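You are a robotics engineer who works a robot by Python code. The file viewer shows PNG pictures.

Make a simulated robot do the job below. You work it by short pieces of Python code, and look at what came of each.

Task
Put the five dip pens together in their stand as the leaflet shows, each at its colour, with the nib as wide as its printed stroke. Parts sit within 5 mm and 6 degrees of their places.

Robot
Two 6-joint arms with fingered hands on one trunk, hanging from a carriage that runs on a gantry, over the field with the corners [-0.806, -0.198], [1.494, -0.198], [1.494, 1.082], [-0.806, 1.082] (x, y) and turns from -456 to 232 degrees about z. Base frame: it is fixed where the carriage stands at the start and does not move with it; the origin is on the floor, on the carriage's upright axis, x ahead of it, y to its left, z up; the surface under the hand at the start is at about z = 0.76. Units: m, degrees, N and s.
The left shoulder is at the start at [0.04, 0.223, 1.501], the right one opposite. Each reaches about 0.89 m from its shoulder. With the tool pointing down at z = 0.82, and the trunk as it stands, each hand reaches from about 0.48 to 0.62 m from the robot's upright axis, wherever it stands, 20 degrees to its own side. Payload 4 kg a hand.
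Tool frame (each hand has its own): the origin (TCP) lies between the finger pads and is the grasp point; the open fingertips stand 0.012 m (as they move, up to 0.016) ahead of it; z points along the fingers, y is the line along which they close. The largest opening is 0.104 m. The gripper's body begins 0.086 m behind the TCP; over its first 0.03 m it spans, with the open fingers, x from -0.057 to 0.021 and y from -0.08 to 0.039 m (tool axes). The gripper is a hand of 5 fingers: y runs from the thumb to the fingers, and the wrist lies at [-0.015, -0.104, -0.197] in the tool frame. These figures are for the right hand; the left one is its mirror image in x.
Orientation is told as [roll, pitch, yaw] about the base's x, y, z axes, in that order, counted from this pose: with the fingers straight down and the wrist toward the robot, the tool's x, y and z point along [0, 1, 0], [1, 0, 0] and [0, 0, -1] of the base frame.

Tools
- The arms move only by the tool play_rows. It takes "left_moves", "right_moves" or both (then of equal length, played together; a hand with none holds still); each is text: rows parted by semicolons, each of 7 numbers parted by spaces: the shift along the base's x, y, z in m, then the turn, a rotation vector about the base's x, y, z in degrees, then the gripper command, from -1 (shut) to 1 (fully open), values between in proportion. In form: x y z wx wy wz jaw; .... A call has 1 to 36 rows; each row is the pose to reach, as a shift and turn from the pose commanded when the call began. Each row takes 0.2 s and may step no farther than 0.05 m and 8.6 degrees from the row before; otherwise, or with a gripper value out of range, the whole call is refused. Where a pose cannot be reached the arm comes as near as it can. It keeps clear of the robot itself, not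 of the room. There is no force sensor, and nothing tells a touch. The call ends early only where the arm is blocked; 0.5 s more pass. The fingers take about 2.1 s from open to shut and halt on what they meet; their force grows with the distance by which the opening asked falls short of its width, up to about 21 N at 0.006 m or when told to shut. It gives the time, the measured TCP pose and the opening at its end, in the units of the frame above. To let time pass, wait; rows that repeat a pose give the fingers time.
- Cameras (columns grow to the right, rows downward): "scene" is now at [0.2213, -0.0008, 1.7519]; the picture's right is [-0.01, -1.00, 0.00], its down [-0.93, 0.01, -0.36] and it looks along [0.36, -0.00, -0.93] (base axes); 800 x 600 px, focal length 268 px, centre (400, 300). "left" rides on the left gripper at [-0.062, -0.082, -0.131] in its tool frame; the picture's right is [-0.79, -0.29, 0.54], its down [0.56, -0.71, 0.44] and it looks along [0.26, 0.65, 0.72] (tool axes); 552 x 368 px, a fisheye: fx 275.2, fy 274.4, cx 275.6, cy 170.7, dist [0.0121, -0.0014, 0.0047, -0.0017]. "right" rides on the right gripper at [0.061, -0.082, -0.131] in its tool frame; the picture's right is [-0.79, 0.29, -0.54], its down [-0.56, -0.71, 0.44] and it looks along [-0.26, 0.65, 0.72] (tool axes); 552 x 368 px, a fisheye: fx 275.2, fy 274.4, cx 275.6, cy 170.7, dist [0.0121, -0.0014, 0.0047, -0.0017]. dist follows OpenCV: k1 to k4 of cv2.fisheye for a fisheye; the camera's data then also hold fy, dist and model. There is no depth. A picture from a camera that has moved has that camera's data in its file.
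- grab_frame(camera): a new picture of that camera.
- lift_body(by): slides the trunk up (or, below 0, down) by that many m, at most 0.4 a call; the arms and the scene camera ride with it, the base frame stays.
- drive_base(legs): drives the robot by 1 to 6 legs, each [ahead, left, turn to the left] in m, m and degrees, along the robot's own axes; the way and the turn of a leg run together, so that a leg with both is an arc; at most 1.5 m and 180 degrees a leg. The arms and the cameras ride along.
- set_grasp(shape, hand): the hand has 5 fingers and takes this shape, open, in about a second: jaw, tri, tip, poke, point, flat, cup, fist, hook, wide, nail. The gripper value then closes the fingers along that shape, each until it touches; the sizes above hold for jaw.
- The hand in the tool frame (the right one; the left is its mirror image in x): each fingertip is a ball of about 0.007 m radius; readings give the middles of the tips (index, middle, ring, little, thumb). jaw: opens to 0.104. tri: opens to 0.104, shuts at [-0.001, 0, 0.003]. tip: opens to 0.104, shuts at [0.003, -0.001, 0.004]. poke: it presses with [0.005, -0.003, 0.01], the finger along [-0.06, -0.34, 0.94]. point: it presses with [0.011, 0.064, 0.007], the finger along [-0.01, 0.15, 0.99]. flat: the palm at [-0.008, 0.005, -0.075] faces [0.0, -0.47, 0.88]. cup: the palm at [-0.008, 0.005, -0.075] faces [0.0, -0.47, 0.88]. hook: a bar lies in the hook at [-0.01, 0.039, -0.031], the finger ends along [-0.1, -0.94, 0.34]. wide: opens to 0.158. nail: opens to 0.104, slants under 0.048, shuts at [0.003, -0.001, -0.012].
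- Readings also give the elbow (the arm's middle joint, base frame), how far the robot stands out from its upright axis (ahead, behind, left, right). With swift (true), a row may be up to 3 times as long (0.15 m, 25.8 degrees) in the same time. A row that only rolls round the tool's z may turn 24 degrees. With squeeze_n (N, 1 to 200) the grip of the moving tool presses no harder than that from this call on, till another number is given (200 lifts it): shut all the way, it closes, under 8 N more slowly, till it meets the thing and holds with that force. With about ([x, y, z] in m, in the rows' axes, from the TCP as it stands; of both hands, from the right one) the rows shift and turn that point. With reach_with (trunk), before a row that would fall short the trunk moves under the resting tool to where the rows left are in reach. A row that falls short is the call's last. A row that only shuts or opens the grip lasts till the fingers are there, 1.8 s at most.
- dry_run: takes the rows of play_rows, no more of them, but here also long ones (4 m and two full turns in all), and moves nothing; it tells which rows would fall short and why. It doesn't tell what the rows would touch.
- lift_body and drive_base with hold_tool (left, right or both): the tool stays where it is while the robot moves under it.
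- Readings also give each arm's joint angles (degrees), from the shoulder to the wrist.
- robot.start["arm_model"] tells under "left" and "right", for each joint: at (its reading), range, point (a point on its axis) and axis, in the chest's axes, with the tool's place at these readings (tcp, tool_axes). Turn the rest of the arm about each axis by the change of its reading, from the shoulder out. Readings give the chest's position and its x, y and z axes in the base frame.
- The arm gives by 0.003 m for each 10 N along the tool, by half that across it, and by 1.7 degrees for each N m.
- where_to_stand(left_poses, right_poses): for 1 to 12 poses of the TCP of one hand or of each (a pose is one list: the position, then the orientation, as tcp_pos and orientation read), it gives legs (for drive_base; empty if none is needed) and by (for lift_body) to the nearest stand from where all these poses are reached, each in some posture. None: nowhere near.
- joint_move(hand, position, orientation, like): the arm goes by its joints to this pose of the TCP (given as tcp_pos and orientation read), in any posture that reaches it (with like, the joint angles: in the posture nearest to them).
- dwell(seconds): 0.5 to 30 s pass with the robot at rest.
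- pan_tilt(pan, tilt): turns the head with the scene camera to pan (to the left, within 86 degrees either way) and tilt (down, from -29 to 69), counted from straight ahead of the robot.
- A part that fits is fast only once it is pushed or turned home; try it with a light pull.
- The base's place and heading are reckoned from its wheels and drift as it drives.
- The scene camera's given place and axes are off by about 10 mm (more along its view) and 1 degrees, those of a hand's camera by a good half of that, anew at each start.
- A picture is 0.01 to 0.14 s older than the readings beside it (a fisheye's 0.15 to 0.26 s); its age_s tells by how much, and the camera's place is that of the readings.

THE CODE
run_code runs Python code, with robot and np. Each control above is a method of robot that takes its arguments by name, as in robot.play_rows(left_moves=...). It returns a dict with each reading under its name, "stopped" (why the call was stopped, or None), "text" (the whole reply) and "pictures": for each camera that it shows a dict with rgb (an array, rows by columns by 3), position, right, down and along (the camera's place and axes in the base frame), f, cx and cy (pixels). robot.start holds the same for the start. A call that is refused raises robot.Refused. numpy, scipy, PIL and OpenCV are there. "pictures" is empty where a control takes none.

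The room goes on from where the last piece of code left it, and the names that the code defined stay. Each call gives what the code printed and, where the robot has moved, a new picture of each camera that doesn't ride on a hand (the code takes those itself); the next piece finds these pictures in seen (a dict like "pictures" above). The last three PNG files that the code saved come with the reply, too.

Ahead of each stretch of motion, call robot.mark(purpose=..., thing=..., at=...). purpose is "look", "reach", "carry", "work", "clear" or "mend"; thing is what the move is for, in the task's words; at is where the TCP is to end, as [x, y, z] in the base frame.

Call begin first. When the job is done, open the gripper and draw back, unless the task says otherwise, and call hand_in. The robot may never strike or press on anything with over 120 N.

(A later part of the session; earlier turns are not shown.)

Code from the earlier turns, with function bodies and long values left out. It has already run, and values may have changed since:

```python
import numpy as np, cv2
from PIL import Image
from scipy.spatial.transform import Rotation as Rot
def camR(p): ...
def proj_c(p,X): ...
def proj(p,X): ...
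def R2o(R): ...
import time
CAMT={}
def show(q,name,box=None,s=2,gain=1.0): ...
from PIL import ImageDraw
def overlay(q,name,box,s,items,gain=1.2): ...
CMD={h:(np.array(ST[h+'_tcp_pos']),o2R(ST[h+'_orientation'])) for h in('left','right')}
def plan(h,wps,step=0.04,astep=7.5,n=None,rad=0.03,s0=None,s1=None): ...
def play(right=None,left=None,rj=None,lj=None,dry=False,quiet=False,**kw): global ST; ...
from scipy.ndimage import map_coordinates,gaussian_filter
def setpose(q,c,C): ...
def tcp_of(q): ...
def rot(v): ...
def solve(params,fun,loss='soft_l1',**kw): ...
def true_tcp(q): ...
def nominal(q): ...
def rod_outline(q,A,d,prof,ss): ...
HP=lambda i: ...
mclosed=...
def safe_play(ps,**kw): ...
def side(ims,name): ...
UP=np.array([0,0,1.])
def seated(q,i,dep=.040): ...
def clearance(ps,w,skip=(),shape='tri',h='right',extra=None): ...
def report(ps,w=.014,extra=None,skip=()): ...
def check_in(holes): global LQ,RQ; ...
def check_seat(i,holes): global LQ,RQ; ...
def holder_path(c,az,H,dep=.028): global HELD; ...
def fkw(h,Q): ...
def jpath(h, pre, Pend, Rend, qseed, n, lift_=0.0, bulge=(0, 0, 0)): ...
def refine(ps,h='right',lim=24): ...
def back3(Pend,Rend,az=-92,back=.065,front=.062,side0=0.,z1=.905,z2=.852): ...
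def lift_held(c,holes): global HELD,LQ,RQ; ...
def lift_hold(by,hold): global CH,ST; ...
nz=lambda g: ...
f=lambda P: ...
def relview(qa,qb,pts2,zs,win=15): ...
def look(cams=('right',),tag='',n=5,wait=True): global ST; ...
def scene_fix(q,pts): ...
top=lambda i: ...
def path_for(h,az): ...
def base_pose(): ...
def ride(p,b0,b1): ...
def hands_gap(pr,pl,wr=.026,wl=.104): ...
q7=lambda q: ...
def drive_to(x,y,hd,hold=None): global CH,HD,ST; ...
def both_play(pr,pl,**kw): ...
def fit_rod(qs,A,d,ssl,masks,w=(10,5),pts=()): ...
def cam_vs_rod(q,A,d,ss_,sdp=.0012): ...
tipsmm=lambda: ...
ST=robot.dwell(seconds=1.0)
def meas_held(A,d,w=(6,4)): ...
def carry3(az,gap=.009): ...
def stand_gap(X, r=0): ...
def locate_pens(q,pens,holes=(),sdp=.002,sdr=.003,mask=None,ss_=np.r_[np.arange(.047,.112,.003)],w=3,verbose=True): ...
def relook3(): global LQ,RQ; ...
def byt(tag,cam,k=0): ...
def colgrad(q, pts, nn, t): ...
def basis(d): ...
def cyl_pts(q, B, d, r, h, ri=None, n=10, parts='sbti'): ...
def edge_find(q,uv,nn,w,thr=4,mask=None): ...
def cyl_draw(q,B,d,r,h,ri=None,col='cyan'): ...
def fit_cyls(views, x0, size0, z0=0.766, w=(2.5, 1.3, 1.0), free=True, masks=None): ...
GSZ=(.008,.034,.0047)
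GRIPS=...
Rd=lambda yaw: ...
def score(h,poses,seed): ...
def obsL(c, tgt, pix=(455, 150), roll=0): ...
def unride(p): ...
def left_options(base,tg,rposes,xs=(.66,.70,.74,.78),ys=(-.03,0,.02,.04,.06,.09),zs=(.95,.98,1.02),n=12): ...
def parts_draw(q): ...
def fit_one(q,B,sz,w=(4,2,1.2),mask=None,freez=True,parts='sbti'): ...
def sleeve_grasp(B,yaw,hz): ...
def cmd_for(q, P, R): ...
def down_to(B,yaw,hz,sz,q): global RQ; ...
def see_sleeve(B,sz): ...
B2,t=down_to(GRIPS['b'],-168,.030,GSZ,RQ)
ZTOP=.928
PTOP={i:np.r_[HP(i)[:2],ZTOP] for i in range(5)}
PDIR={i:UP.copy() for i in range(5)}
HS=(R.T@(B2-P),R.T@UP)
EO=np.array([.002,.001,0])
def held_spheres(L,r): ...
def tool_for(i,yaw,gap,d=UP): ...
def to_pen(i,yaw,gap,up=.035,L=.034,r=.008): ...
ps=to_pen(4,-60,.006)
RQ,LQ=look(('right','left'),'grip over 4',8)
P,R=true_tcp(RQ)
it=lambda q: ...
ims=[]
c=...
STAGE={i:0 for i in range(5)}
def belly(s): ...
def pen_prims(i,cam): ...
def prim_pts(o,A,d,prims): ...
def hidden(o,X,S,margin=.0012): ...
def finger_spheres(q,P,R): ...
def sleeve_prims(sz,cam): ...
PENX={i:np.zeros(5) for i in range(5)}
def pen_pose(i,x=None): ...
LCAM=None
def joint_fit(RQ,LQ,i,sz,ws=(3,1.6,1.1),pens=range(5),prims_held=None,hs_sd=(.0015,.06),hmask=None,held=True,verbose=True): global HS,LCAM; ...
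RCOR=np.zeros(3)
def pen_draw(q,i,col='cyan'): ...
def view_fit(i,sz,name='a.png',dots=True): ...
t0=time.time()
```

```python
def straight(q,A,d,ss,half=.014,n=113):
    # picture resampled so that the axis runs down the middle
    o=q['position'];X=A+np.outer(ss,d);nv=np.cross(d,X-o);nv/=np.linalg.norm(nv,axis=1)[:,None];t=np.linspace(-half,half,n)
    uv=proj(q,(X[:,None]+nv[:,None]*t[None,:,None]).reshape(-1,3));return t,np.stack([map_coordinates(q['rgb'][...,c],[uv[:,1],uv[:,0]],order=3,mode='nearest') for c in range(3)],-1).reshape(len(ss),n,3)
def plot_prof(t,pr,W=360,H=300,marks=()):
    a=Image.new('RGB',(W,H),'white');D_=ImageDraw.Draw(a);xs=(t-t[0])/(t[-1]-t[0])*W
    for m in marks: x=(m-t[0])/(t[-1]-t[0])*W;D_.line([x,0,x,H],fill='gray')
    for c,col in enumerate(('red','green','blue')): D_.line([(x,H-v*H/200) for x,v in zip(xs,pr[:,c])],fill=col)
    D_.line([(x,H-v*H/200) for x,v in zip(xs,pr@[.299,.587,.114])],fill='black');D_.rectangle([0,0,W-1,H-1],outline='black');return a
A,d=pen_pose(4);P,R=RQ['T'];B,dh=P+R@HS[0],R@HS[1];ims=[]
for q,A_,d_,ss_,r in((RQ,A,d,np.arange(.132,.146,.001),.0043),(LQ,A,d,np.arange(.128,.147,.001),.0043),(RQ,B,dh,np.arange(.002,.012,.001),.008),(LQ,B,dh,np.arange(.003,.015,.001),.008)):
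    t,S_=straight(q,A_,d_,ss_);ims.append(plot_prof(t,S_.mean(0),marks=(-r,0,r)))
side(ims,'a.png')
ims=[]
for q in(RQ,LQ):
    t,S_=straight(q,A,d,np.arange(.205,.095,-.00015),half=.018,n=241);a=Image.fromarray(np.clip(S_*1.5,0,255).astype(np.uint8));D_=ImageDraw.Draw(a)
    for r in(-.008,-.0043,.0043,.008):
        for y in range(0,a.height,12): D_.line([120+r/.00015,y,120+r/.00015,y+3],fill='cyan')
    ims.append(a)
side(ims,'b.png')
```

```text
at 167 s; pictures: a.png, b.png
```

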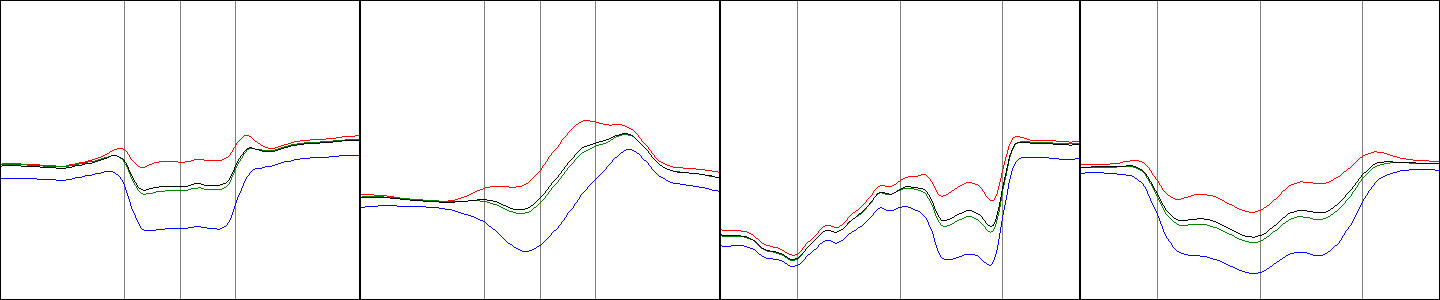

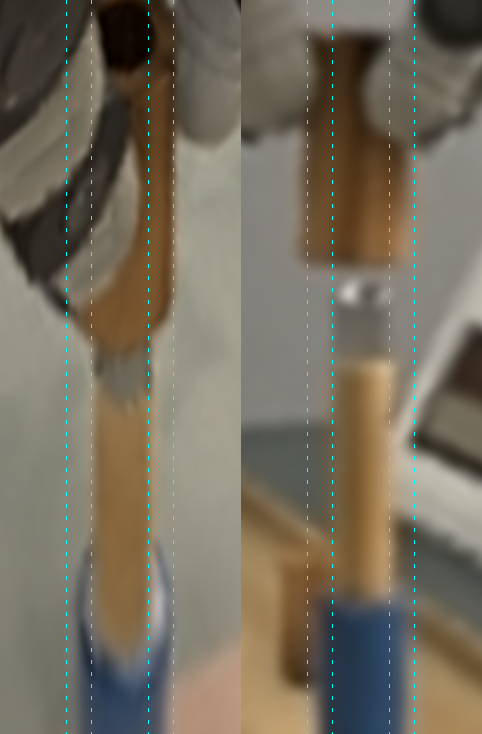

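```python
def colgrad(q,pts,nn,t):
    X=pts[:,None,:]+nn[:,None,:]*t[None,:,None]
    if 'sm2' not in q: q['sm2']=np.stack([spline_filter(gaussian_filter(np.sqrt(q['rgb'][...,c].astype(float))*16,.55)) for c in range(3)],-1)
    im=q['sm2'];tg_=np.c_[nn[:,1],-nn[:,0]][:,None,:]*.7
    S=lambda X:np.stack([map_coordinates(im[...,c],[X[...,1],X[...,0]],order=3,mode='nearest',prefilter=False) for c in range(3)],-1)
    g=sum(S(X+.5*nn[:,None,:]+k*tg_)-S(X-.5*nn[:,None,:]+k*tg_) for k in(-1,0,1))/3;m=g.mean(-1,keepdims=True)
    return np.linalg.norm(m+1.5*(g-m),axis=-1)
from scipy.ndimage import spline_filter
_ef=edge_find
def edge_find(q,uv,nn,w,thr=4,mask=None):
    t=np.arange(-w-.25,w+.26,.25);G=colgrad(q,uv,nn,t);pk=(G[:,1:-1]>=G[:,:-2])&(G[:,1:-1]>=G[:,2:]);Gw=(G*np.exp(-(t/(1.0*w))**2/2))[:,1:-1]*pk;j=Gw.argmax(1)+1;ar=np.arange(len(uv))
    a,b,c=G[ar,j-1],G[ar,j],G[ar,j+1];ok=(b>thr)&pk.any(1);dn=np.minimum(a-2*b+c,-1e-6);hh,ww=q['rgb'].shape[:2]
    ok&=(uv[:,0]>3)&(uv[:,0]<ww-4)&(uv[:,1]>3)&(uv[:,1]<hh-4)
    if mask is not None: ok&=mask[np.clip(uv[:,1].round().astype(int),0,hh-1),np.clip(uv[:,0].round().astype(int),0,ww-1)]==0
    return uv+nn*(t[j]+np.clip(.125*(a-c)/dn,-.2,.2))[:,None],ok
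def pen_prims(i,cam):
    st=STAGE[i];pr=[('s',np.arange(.055,.111,.005),None)]
    if st==0: pr+=[('s',np.arange(.123,.1495,.002),.00415),('s',np.arange(.153,.160,.003),.00385),('r',.1505,.00415,'near')]+([('r',.116,.00415,'near')] if cam=='left' else [])
    else:
        pr+=[('s',np.arange(.119,.148,.002),.008),('r',.150,.008,'far'),('r',.116,.008,'near')]
        pr+=[('s',np.arange(.155,.160,.002),.00385)] if st==1 else [('s',np.arange(.153,.160,.002),.0065),('r',.1612,.0065,'far')]
    return pr
def view_fit(i,sz,name='a.png',dots=True,hi=.205):
    P,R=RQ['T'];B,d=P+R@HS[0],R@HS[1];it=lambda q:cyl_draw(q,B,d,*sz,col='lime')+pen_draw(q,i);c=proj(LQ,PTOP[i])[0].astype(int);ims=[]
    for q,box,s_ in((RQ,(225,195,297,262),7.5),(LQ,(c[0]-30,c[1]-30,c[0]+30,c[1]+30),8.4)):
        a=overlay(q,None,box,s_,it(q),1.5);D_=ImageDraw.Draw(a)
        if dots:
            for u,v in(q['obs']+.5-box[:2])*s_: D_.ellipse([u-1.3,v-1.3,u+1.3,v+1.3],fill='red')
        ims.append(a)
    A,dp=pen_pose(i)
    for q in(RQ,LQ):
        t,S_=straight(q,A,dp,np.arange(hi,hi-.0756,-.00015),half=.015,n=201);a=Image.fromarray(np.clip(S_*1.5,0,255).astype(np.uint8));D_=ImageDraw.Draw(a)
        for r in(-sz[0],-.004,.004,sz[0]):
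            for y in range(0,a.height,14): D_.line([100+r/.00015,y,100+r/.00015,y+3],fill='cyan')
        ims.append(a)
    side(ims,name)
off,gap,dh,dp=joint_fit(RQ,LQ,4,GSZ,ws=(1.6,1.3));print({k:(np.degrees(PDIR[k][:2]).round(1),((PTOP[k]-HP(k))*1000).round(1)) for k in range(5)});view_fit(4,GSZ,'b.png')
def correct(i,gap_to,tilt=1.0,n=2,dtarget=None):
    # turn about the part's lower end and shift it onto the pen's axis
    P,R=RQ['T'];B,d=P+R@HS[0],R@HS[1];Q=rot(np.cross(d,PDIR[i] if dtarget is None else dtarget)*tilt);Bt=PTOP[i]+PDIR[i]*gap_to;P0,Rc=CMD['right'];dP=(Bt-Q@(B-P))-P
    return [(P0+np.r_[dP[:2]*min(1,(k+1)/max(1,n-1)),dP[2]*(k+1)/n],rot(Rot.from_matrix(Q).as_rotvec()*min(1,(k+1)/max(1,n-1)))@Rc) for k in range(n)]
safe_play(correct(4,.002,tilt=.8))
RQ,LQ=look(('right','left'),'grip over 4',8);off,gap,dh,dp=joint_fit(RQ,LQ,4,GSZ,hs_sd=(.0006,.02));view_fit(4,GSZ)
```

```text
offset mm [-0.55  1.86] gap 5.4 tilt part [ 0.6 -2.2] pen [-0.3 -0.2] | in hand [-2.6 -0.2 29.4] [-0.6  3.2] | cam [-1.9 -1.  -0.6] n [('r', 4, 57), ('r', 'h', 25), ('l', 4, 66), ('l', 'h', 33)] res 0.83
{0: (array([-0.6,  0.4]), array([ -0.1,  -0. , 120.8])), 1: (array([-0.8, -0.7]), array([ -1.1,  -1.1, 120.5])), 2: (array([-1.5,  3.1]), array([ -3.6,   6.9, 120.9])), 3: (array([-0.1, -0.2]), array([ -0.8,  -0.7, 121.5])), 4: (array([-0.3, -0.2]), array([ -1.2,  -0.5, 120.9]))}
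right n 2 t 167.8 pos [0.3607, -0.1455, 0.9599] err mm [ 3.2  1.5 -1.6] deg [-0.13 -0.34  0.21] w 0.0083 q [3.5, 12.4, 0.0, 110.0, 9.7, -74.0, 5.0] chest [0.386, 0.4551, 1.3893]
  offset mm [0.38 0.1 ] gap 2.3 tilt part [-0.4  0. ] pen [-0.1 -0.4] | in hand [-2.6 -0.1 29.4] [-0.4  2.1] | cam [-1.  -0.2 -0.8] n [('r', 4, 57), ('r', 'h', 24), ('l', 4, 61), ('l', 'h', 32)] res 0.64
at 168 s; pictures: scene, b.png, a.png
```

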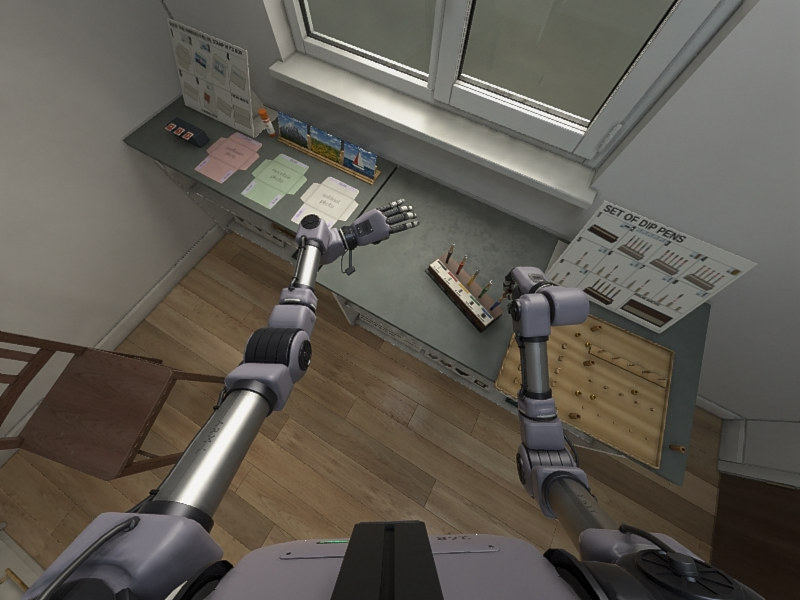

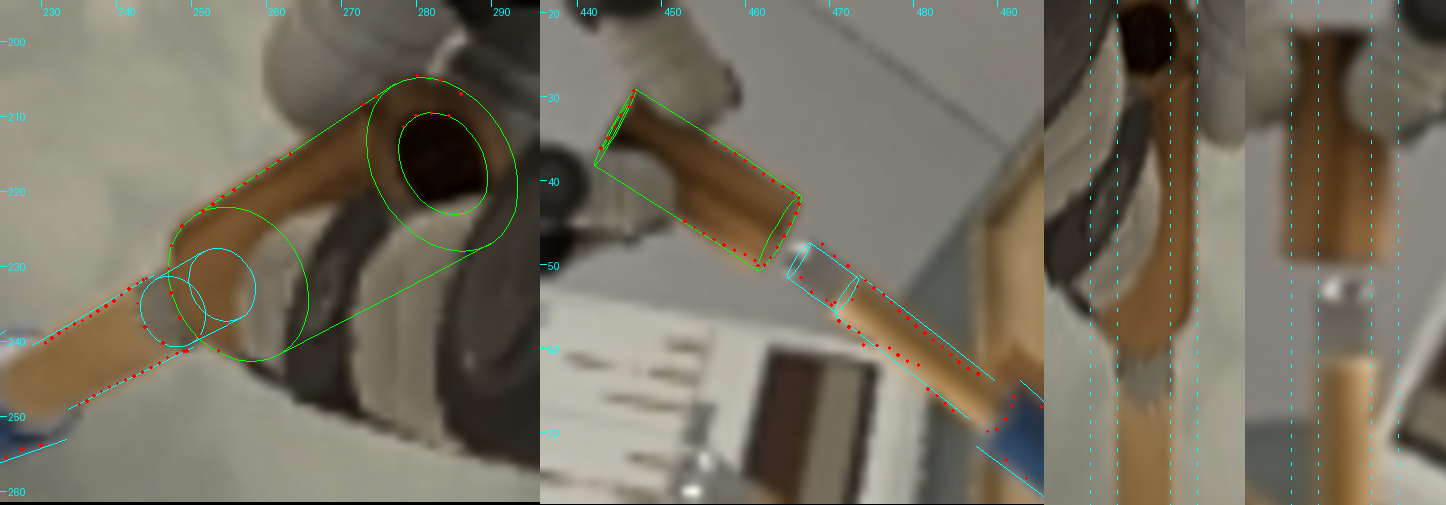

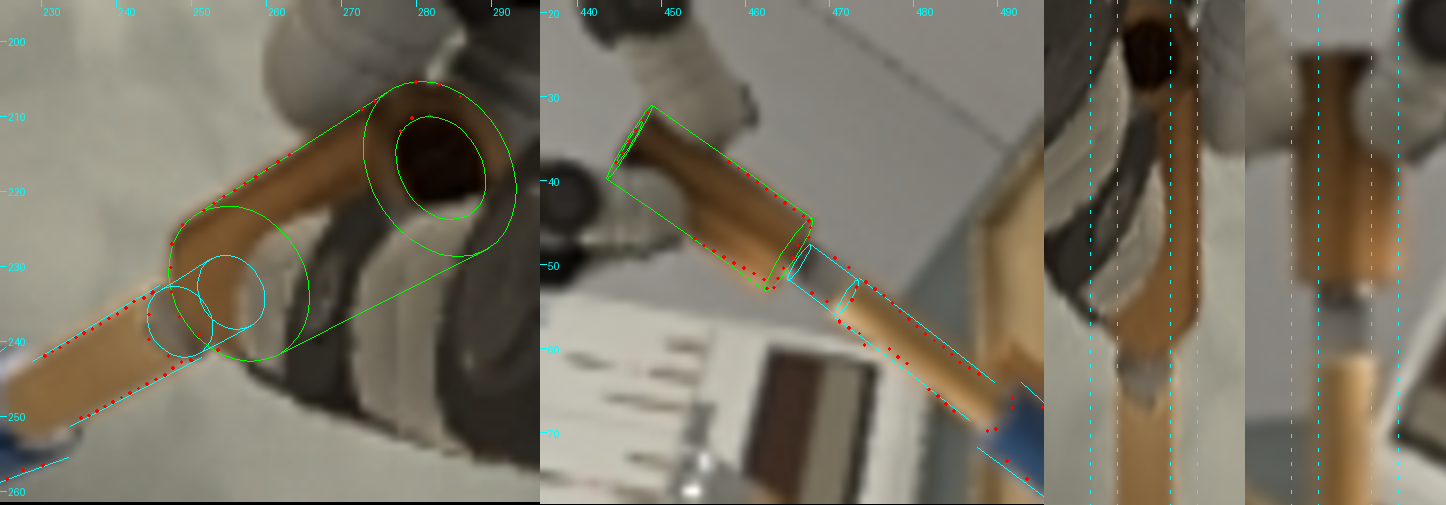

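```python
P0,Rc=CMD['right'];Pa=P0+np.r_[-off[:2]*.8,0];gap0=gap
safe_play([(Pa-dp*z,Rc) for z in(.002,.005,.009,.013,.018)])
RQ,LQ=look(('right','left'),'grip on 4',6);r_=joint_fit(RQ,LQ,4,GSZ,hs_sd=(.001,.03),ws=(2.5,1.3));view_fit(4,GSZ,hi=.19);print(tipsmm())
```

```text
right n 5 t 169.5 pos [0.3618, -0.1469, 0.9462] err mm [4.6 0.  2.7] deg [-0.44 -0.4   0.11] w 0.0081 q [3.0, 11.8, 0.0, 108.1, 9.3, -71.3, 4.5] chest [0.386, 0.4548, 1.3895]
  offset mm [0.48 0.32] gap -9.9 tilt part [ 2.1 -2.7] pen [-0.5 -0.8] | in hand [-3.1 -1.6 28.2] [0.2 6.1] | cam [-1.4 -0.  -0.3] n [('r', 4, 41), ('r', 'h', 25), ('l', 4, 52), ('l', 'h', 30)] res 0.67
[[6.3, 10.3, 4.5], [-10.2, 12.0, 4.5], [0.5, -12.1, 3.2]]
at 170 s; pictures: scene, a.png
```

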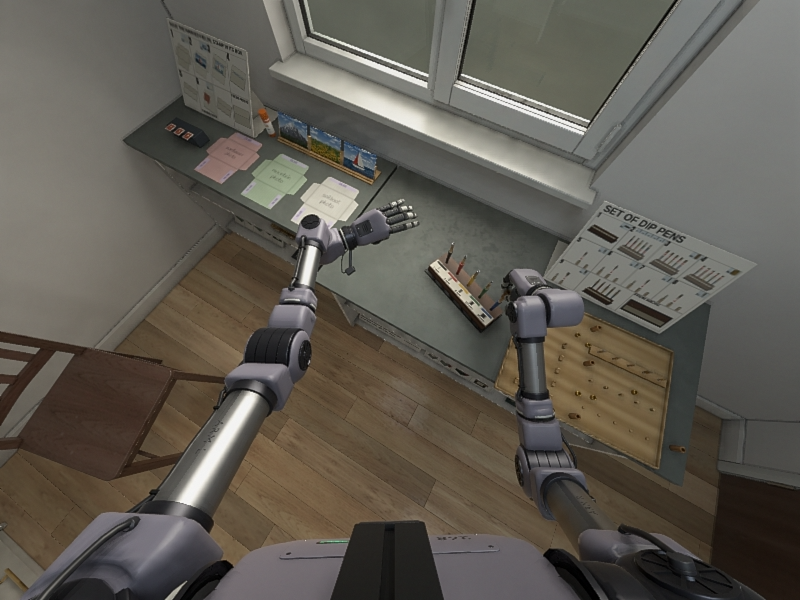

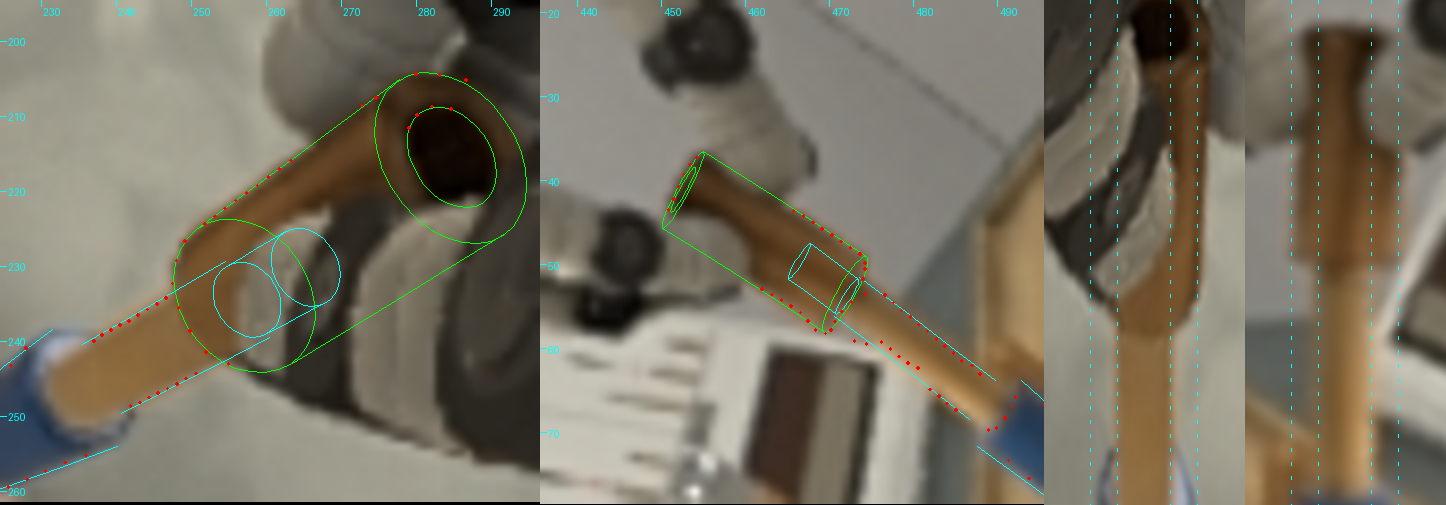

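```python
P0,Rc=CMD['right'];robot.mark(purpose="work",thing="grip sleeve",at=list(PTOP[4]+[0,0,-.016]))
safe_play([(P0+[0,0,.0058],Rc)])
RQ,LQ=look(('right','left'),'grip on 4',8);off,gap,dh,dp=joint_fit(RQ,LQ,4,GSZ,hs_sd=(.001,.03),ws=(2.,1.3));view_fit(4,GSZ,hi=.19);print(tipsmm())
```

```text
right n 1 t 170.7 pos [0.3621, -0.1454, 0.9475] err mm [ 4.9  1.5 -1.8] deg [-0.13 -0.34  0.21] w 0.0081 q [3.1, 12.0, 0.0, 108.3, 9.4, -71.9, 4.6] chest [0.386, 0.455, 1.3892]
  offset mm [0.55 0.5 ] gap -9.7 tilt part [ 1.4 -2.2] pen [-0.6 -0.6] | in hand [-3.  -1.3 28.9] [-0.1  5.1] | cam [-2.5 -1.1 -0.4] n [('r', 4, 41), ('r', 'h', 26), ('l', 4, 51), ('l', 'h', 30)] res 0.79
[[6.3, 10.3, 4.5], [-10.2, 12.0, 4.5], [0.5, -12.1, 3.2]]
at 171 s; pictures: scene, a.png
```

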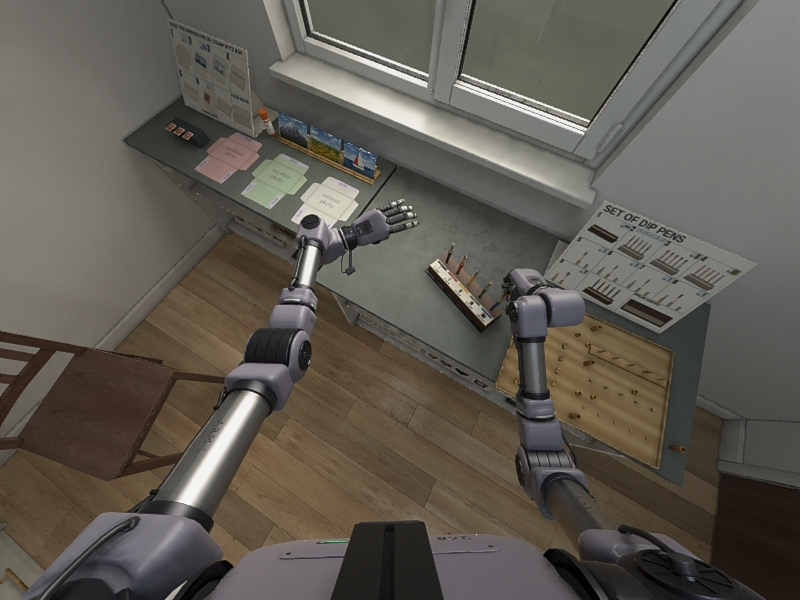

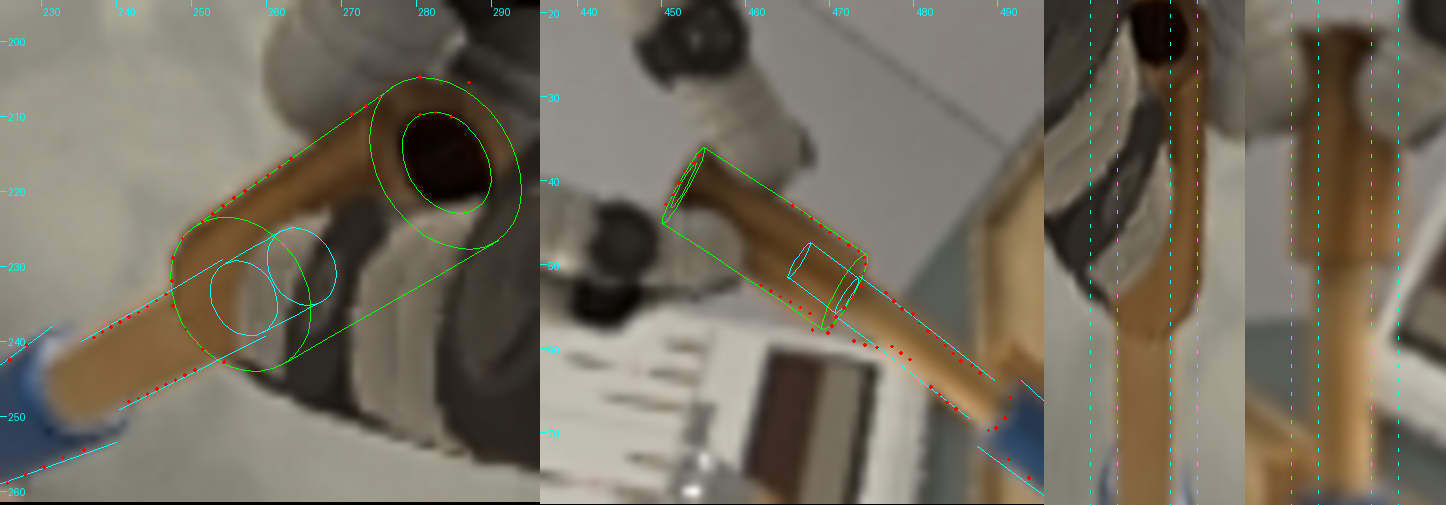

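```python
def pose_about(p,X,w,shift):
    # commanded pose after turning by w (rad) about the true point X and shifting
    Q=rot(w);P=RQ['T'][0]+(p[0]-RQ['cmd'][0]);return p[0]+(X+Q@(P-X)-P)+shift,Q@p[1]
u=np.array([.78,-.62,0]);w_=np.cross(UP,u)*np.radians(1.7)
p1=pose_about(CMD['right'],PTOP[4],w_,u*.0010+[0,0,.001])
safe_play([p1,(p1[0]-[0,0,.002],p1[1]),(p1[0]-[0,0,.005],p1[1])])
RQ,LQ=look(('right','left'),'grip on 4',6);off,gap,dh,dp=joint_fit(RQ,LQ,4,GSZ,hs_sd=(.001,.03),ws=(2.,1.3));view_fit(4,GSZ,hi=.19)
```

```text
right n 3 t 172.2 pos [0.364, -0.1473, 0.9439] err mm [ 5.5  0.6 -1.4] deg [-0.43 -0.19  0.29] w 0.008 q [4.3, 10.8, 0.0, 107.0, 7.9, -73.3, 3.6] chest [0.386, 0.4551, 1.3893]
  offset mm [6.9  3.01] gap -11.9 tilt part [ 2.6 -2.7] pen [-3.8 -2.3] | in hand [-2.7 -1.4 28.3] [-0.3  4.6] | cam [-3.2 -1.1  0.3] n [('r', 4, 4), ('r', 'h', 25), ('l', 4, 51), ('l', 'h', 31)] res 0.92
at 173 s; pictures: scene, a.png
```

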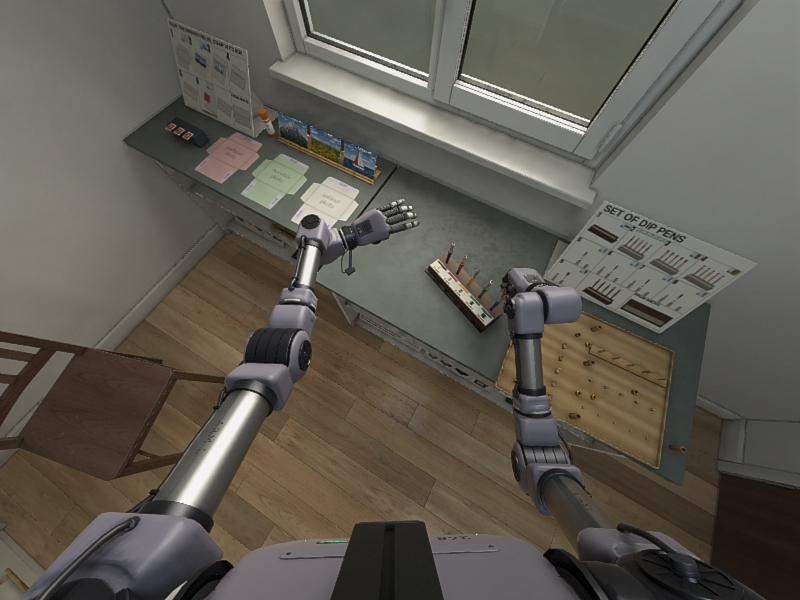

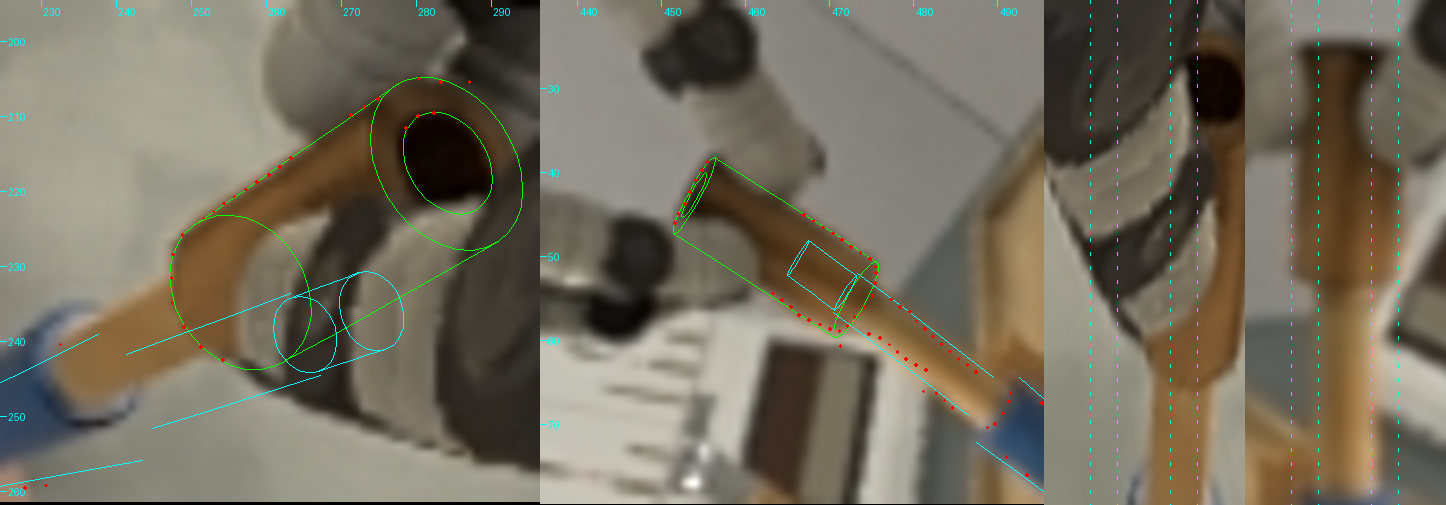

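```python
PENX[4]=np.zeros(5);RCOR=np.array([-.003,-.001,0])
off,gap,dh,dp=joint_fit(RQ,LQ,4,GSZ,hs_sd=(.001,.03),ws=(3,2.,1.3));view_fit(4,GSZ,'b.png',hi=.19)
def slide_to(i,s_end,n,dt=UP,home=None):
    # bring the held part's lower end to height s_end of an upright pen i, straightening on the way
    P,R=RQ['T'];B,d=P+R@HS[0],R@HS[1];Bt=HP(i)+[0,0,s_end-.04] if home is None else home;w=np.cross(d,dt);out=[]
    for t in n:
        e=min(1,t*1.6);out.append(pose_about(RQ['cmd'],B,w*e,np.r_[(Bt-B)[:2]*e,(Bt-B)[2]*t]))
    return out
assert gap<-.0115 and np.linalg.norm(off)<.0015
safe_play(slide_to(4,.119,(.12,.35,.65,.9,1)))
RQ,LQ=look(('right','left'),'grip on 4',6);off,gap,dh,dp=joint_fit(RQ,LQ,4,GSZ,hs_sd=(.001,.04),ws=(3,2.,1.3));view_fit(4,GSZ,hi=.175)
```

```text
offset mm [-0.1   0.72] gap -12.5 tilt part [ 2.9 -2.7] pen [ 0.3 -1. ] | in hand [-2.6 -1.4 28.3] [-0.2  4.4] | cam [-3.3 -1.  -0.1] n [('r', 4, 38), ('r', 'h', 26), ('l', 4, 50), ('l', 'h', 30)] res 0.8
right n 5 t 174.1 pos [0.3616, -0.1439, 0.9143] err mm [ 3.3  1.4 -1.3] deg [-0.45 -0.18  0.23] w 0.008 q [0.4, 11.0, 0.0, 104.5, 8.6, -63.1, 3.9] chest [0.386, 0.455, 1.3893]
  offset mm [ 0.64 -0.15] gap -41.6 tilt part [-0.7  0.3] pen [-0.   0.1] | in hand [-2.8 -1.  28.6] [-0.4  4.1] | cam [-1.3 -1.3  0.5] n [('r', 4, 23), ('r', 'h', 25), ('l', 4, 24), ('l', 'h', 31)] res 0.87
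at 175 s; pictures: scene, b.png, a.png
```

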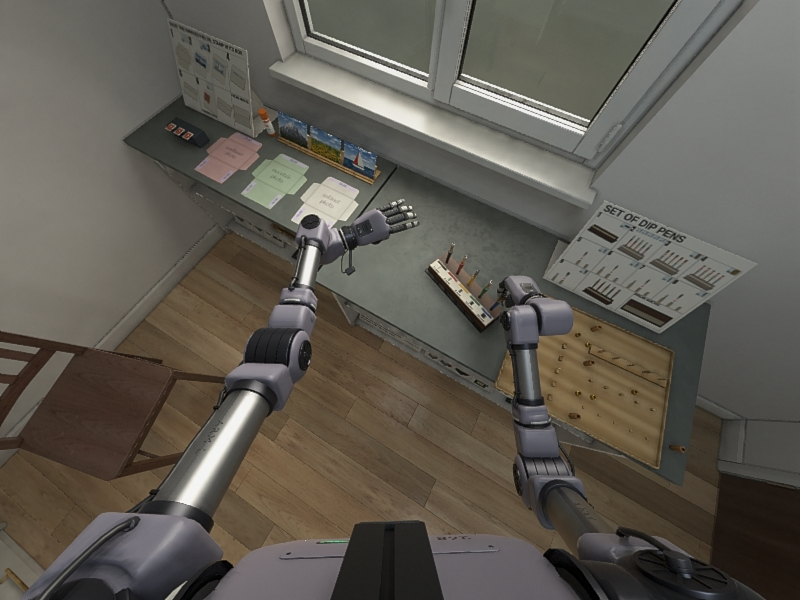

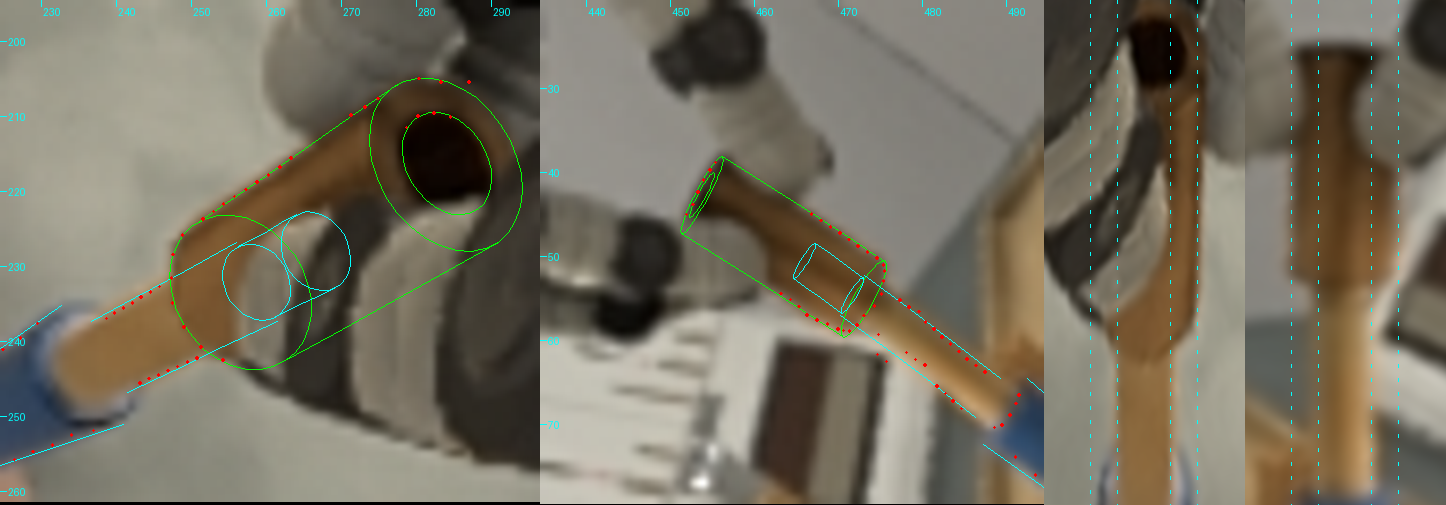

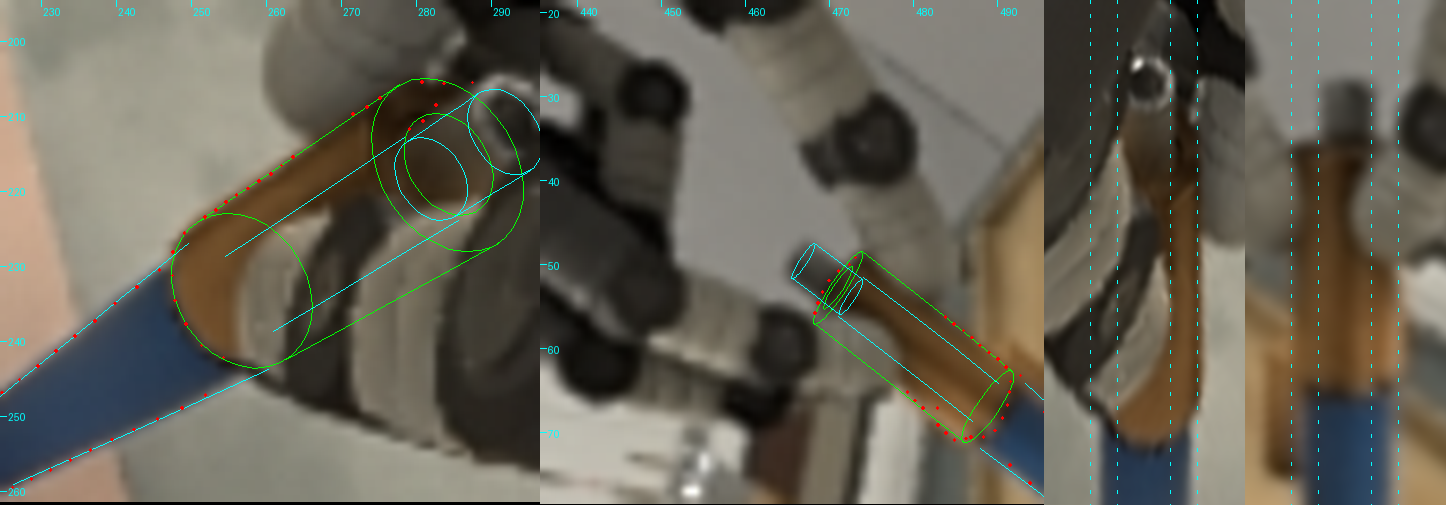

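```python
P0,Rc=CMD['right'];LQ0,RQ0=LQ,RQ
play([(P0-[0,0,z],Rc) for z in(.001,.004)],squeeze_n=18)
play([(P0-[0,0,.008],Rc)])
RQ1,LQ1=look(('right','left'),'grip pressed',6);print(tipsmm(),ST['right_tcp_pos'])
def strips(qs,i,hi=.172,lo=.10,name='a.png',half=.014,gain=1.5):
    A,dp=pen_pose(i);ims=[]
    for q in qs:
        if q['cam']=='left': setpose(q,*LCAM)
        t,S_=straight(q,A,dp,np.arange(hi,lo,-.0001),half=half,n=int(half*2/.0001)+1);a=Image.fromarray(np.clip(S_*gain,0,255).astype(np.uint8));D_=ImageDraw.Draw(a)
        for s in np.arange(np.ceil(lo/.005)*.005,hi,.005): y=(hi-s)/.0001;D_.line([0,y,12,y],fill='cyan');D_.text((14,y-5),'%d'%round(s*1000),fill='cyan')
        for y in range(0,a.height,20): D_.line([a.width//2,y,a.width//2,y+2],fill='cyan')
        ims.append(a)
    side(ims,name)
strips([byt('above grip b','left'),LQ0,LQ1],4)
```

```text
right n 2 t 175.4 pos [0.3632, -0.1438, 0.9128] err mm [4.9 1.5 1.2] deg [-0.45 -0.18  0.23] w 0.0073 q [0.4, 10.7, 0.0, 104.0, 8.4, -62.6, 3.7] chest [0.386, 0.4551, 1.3893]
right n 1 t 176.0 pos [0.3621, -0.1449, 0.9097] err mm [3.8 0.4 2.1] deg [-0.68 -0.2   0.22] w 0.0073 q [0.5, 10.6, 0.0, 103.6, 8.3, -62.1, 3.6] chest [0.386, 0.4551, 1.3882]
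[[5.8, 9.2, 3.9], [-10.2, 11.1, 2.3], [-0.1, -11.1, 2.6]] [0.362, -0.1452, 0.9097]
at 176 s; pictures: scene, a.png
```

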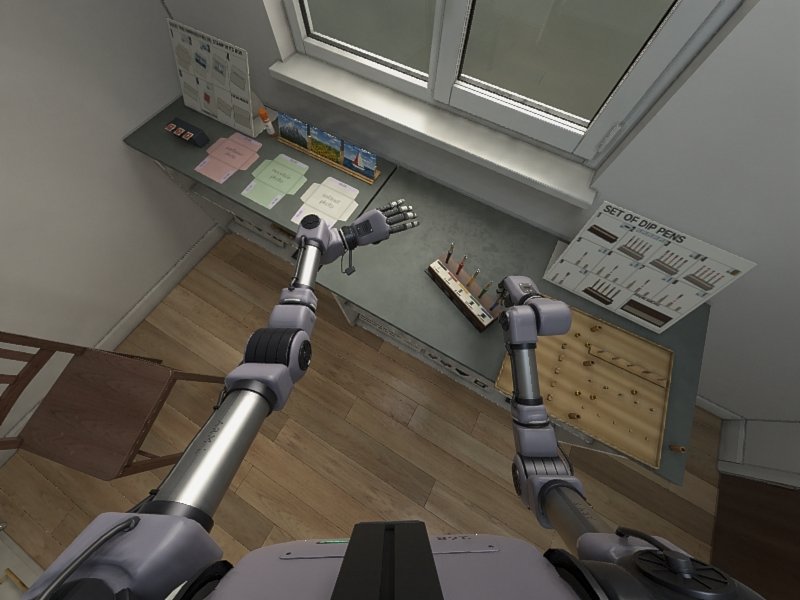

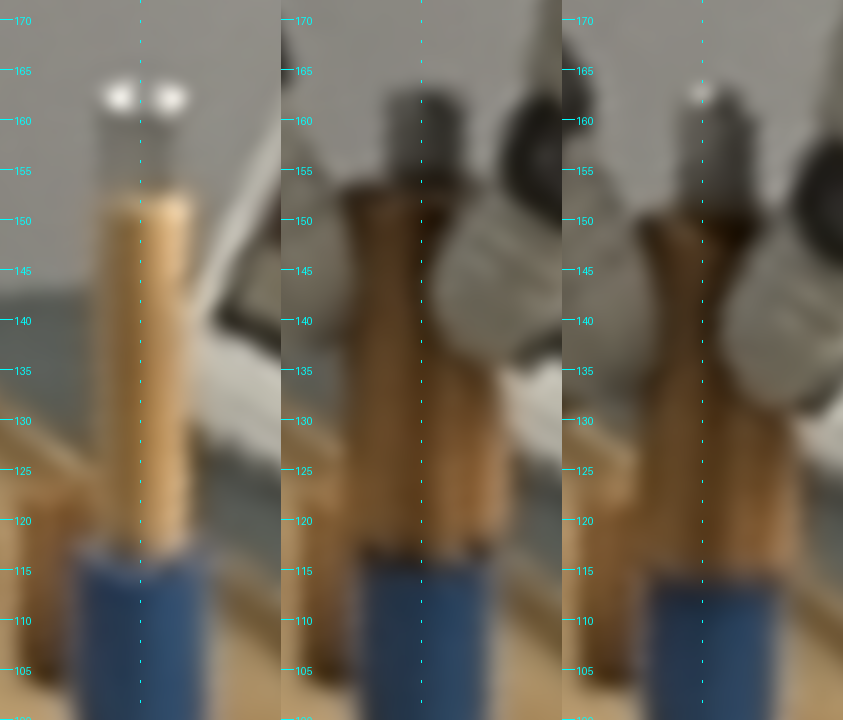

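```python
P1=CMD['right'][0]
play([(P1+[0,0,z],Rc) for z in(.004,.0075)])
RQ2,LQ2=look(('right','left'),'grip pulled',6);print(tipsmm(),ST['right_tcp_pos'])
strips([LQ0,LQ1,LQ2],4)
```

```text
right n 2 t 177.7 pos [0.3633, -0.144, 0.9157] err mm [5.  1.3 0.6] deg [-0.45 -0.18  0.13] w 0.0072 q [0.5, 10.7, 0.0, 104.5, 8.4, -63.3, 3.8] chest [0.3861, 0.4555, 1.3881]
[[5.8, 9.2, 3.9], [-10.2, 11.1, 2.3], [-0.1, -11.1, 2.6]] [0.3632, -0.144, 0.9158]
at 178 s; pictures: scene, a.png
```

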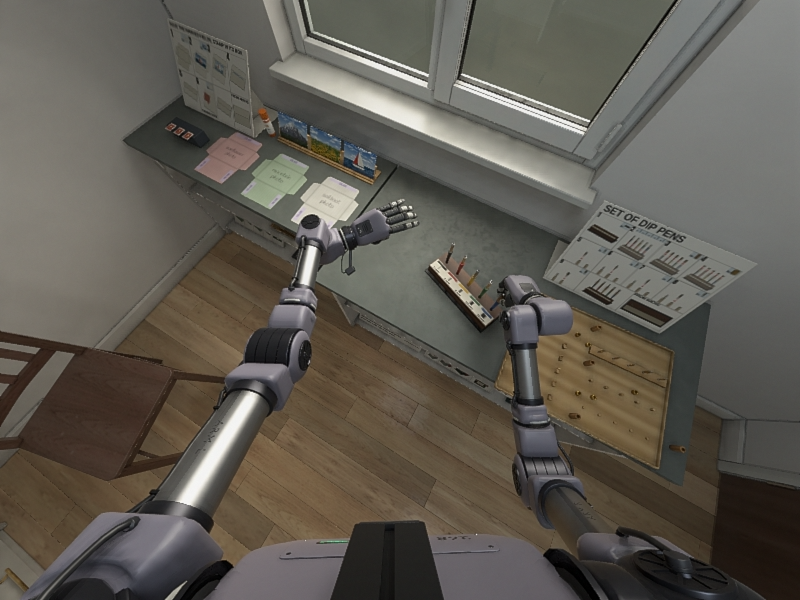

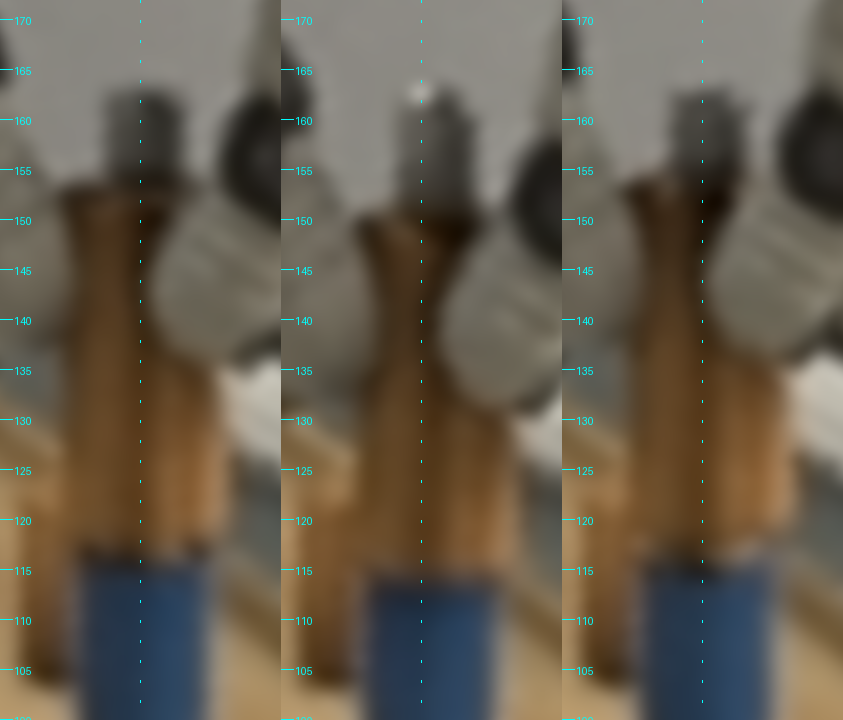

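```python
P2=CMD['right'][0]+[-.0008,0,0]
play([(P2+[0,0,z],Rc) for z in(.009,.004,-.001,-.004)],squeeze_n=21)
for z in(-.0075,-.012): play([(P2+[0,0,z],Rc)])
RQ3,LQ3=look(('right','left'),'grip pressed',6);print(tipsmm(),ST['right_tcp_pos'],ST['chest position'])
strips([LQ1,LQ2,LQ3],4)
```

```text
right n 4 t 179.3 pos [0.3629, -0.1444, 0.9124] err mm [5.4 0.9 1.3] deg [-0.45 -0.18  0.13] w 0.0063 q [0.5, 10.7, 0.0, 103.9, 8.4, -62.5, 3.7] chest [0.3861, 0.4554, 1.3881]
right n 1 t 180.0 pos [0.3622, -0.1455, 0.9115] err mm [ 4.7 -0.2  3.9] deg [-0.68 -0.2   0.02] w 0.0069 q [0.5, 10.6, 0.0, 103.6, 8.3, -62.2, 3.6] chest [0.386, 0.4552, 1.3882]
right n 1 t 180.4 pos [0.3639, -0.1459, 0.9095] err mm [ 6.4 -0.6  6.4] deg [-0.73 -0.11  0.22] w 0.0068 q [0.4, 10.5, 0.0, 103.5, 8.2, -61.8, 3.6] chest [0.386, 0.4549, 1.3882]
[[5.8, 9.2, 3.9], [-9.9, 10.7, 2.8], [-0.9, -10.9, 2.9]] [0.364, -0.1459, 0.9093] [0.386, 0.4549, 1.3881]
at 181 s; pictures: scene, a.png
```

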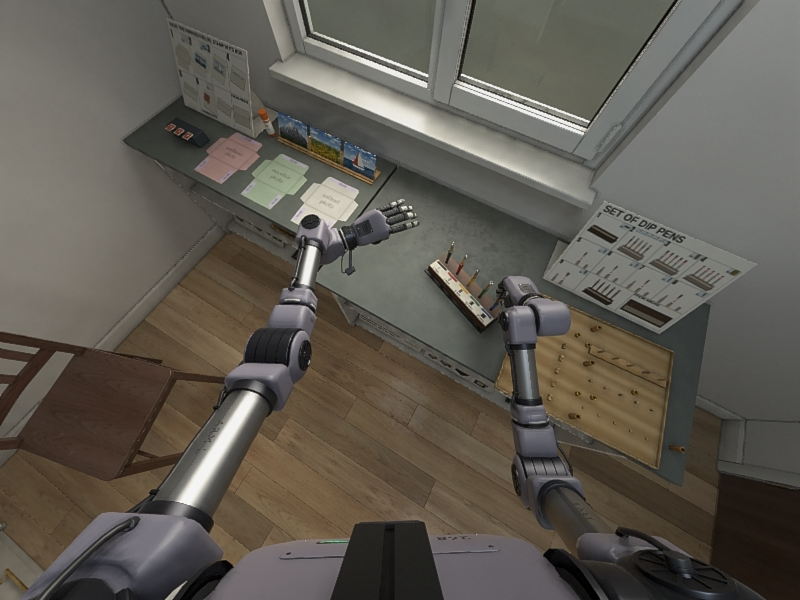

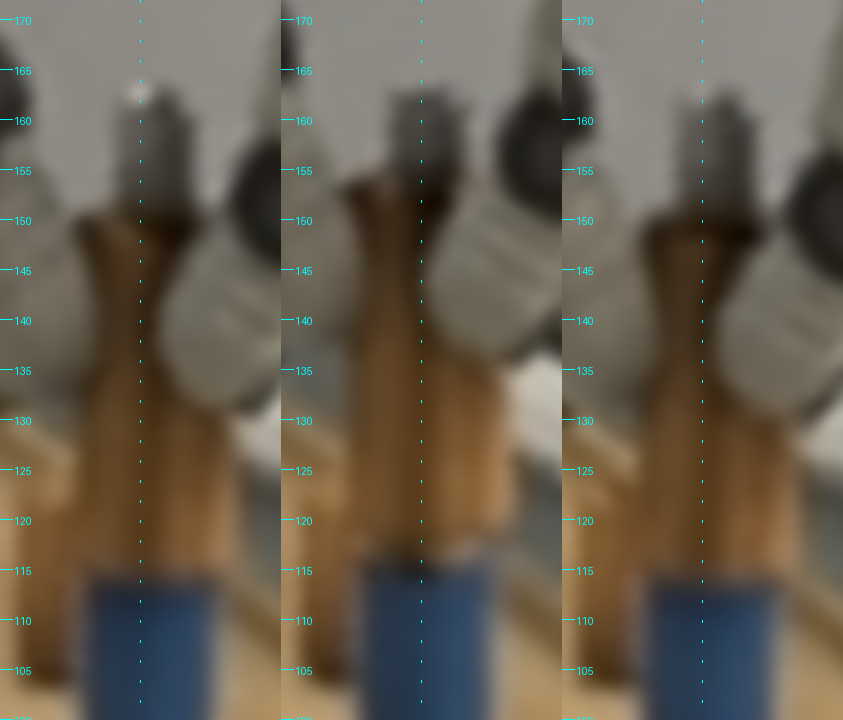

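```python
P3=CMD['right'][0]
play([(P3+[0,0,.0075],Rc)]);play([(P3+[0,0,z],Rc) for z in(.008,.008,.012)],squeeze_n=3)
RQ4,LQ4=look(('right','left'),'grip pulled',6);print(tipsmm(),ST['right_tcp_pos'],ST['chest position'])
strips([LQ2,LQ3,LQ4],4)
```

```text
right n 1 t 181.6 pos [0.3624, -0.1432, 0.9107] err mm [4.9 2.1 0.1] deg [-0.5  -0.1   0.22] w 0.0067 q [0.2, 10.7, 0.0, 104.0, 8.4, -62.4, 3.8] chest [0.3861, 0.4553, 1.3879]
right n 3 t 182.7 pos [0.3621, -0.1433, 0.9145] err mm [ 4.6  2.  -0.6] deg [-0.42 -0.05  0.22] w 0.008 q [0.4, 10.9, 0.0, 104.3, 8.5, -63.0, 3.8] chest [0.3861, 0.4555, 1.3881]
[[6.0, 10.0, 3.6], [-10.1, 12.3, 3.3], [-0.6, -13.8, 3.3]] [0.3622, -0.1435, 0.9147] [0.3861, 0.4555, 1.3881]
at 183 s; pictures: scene, a.png
```

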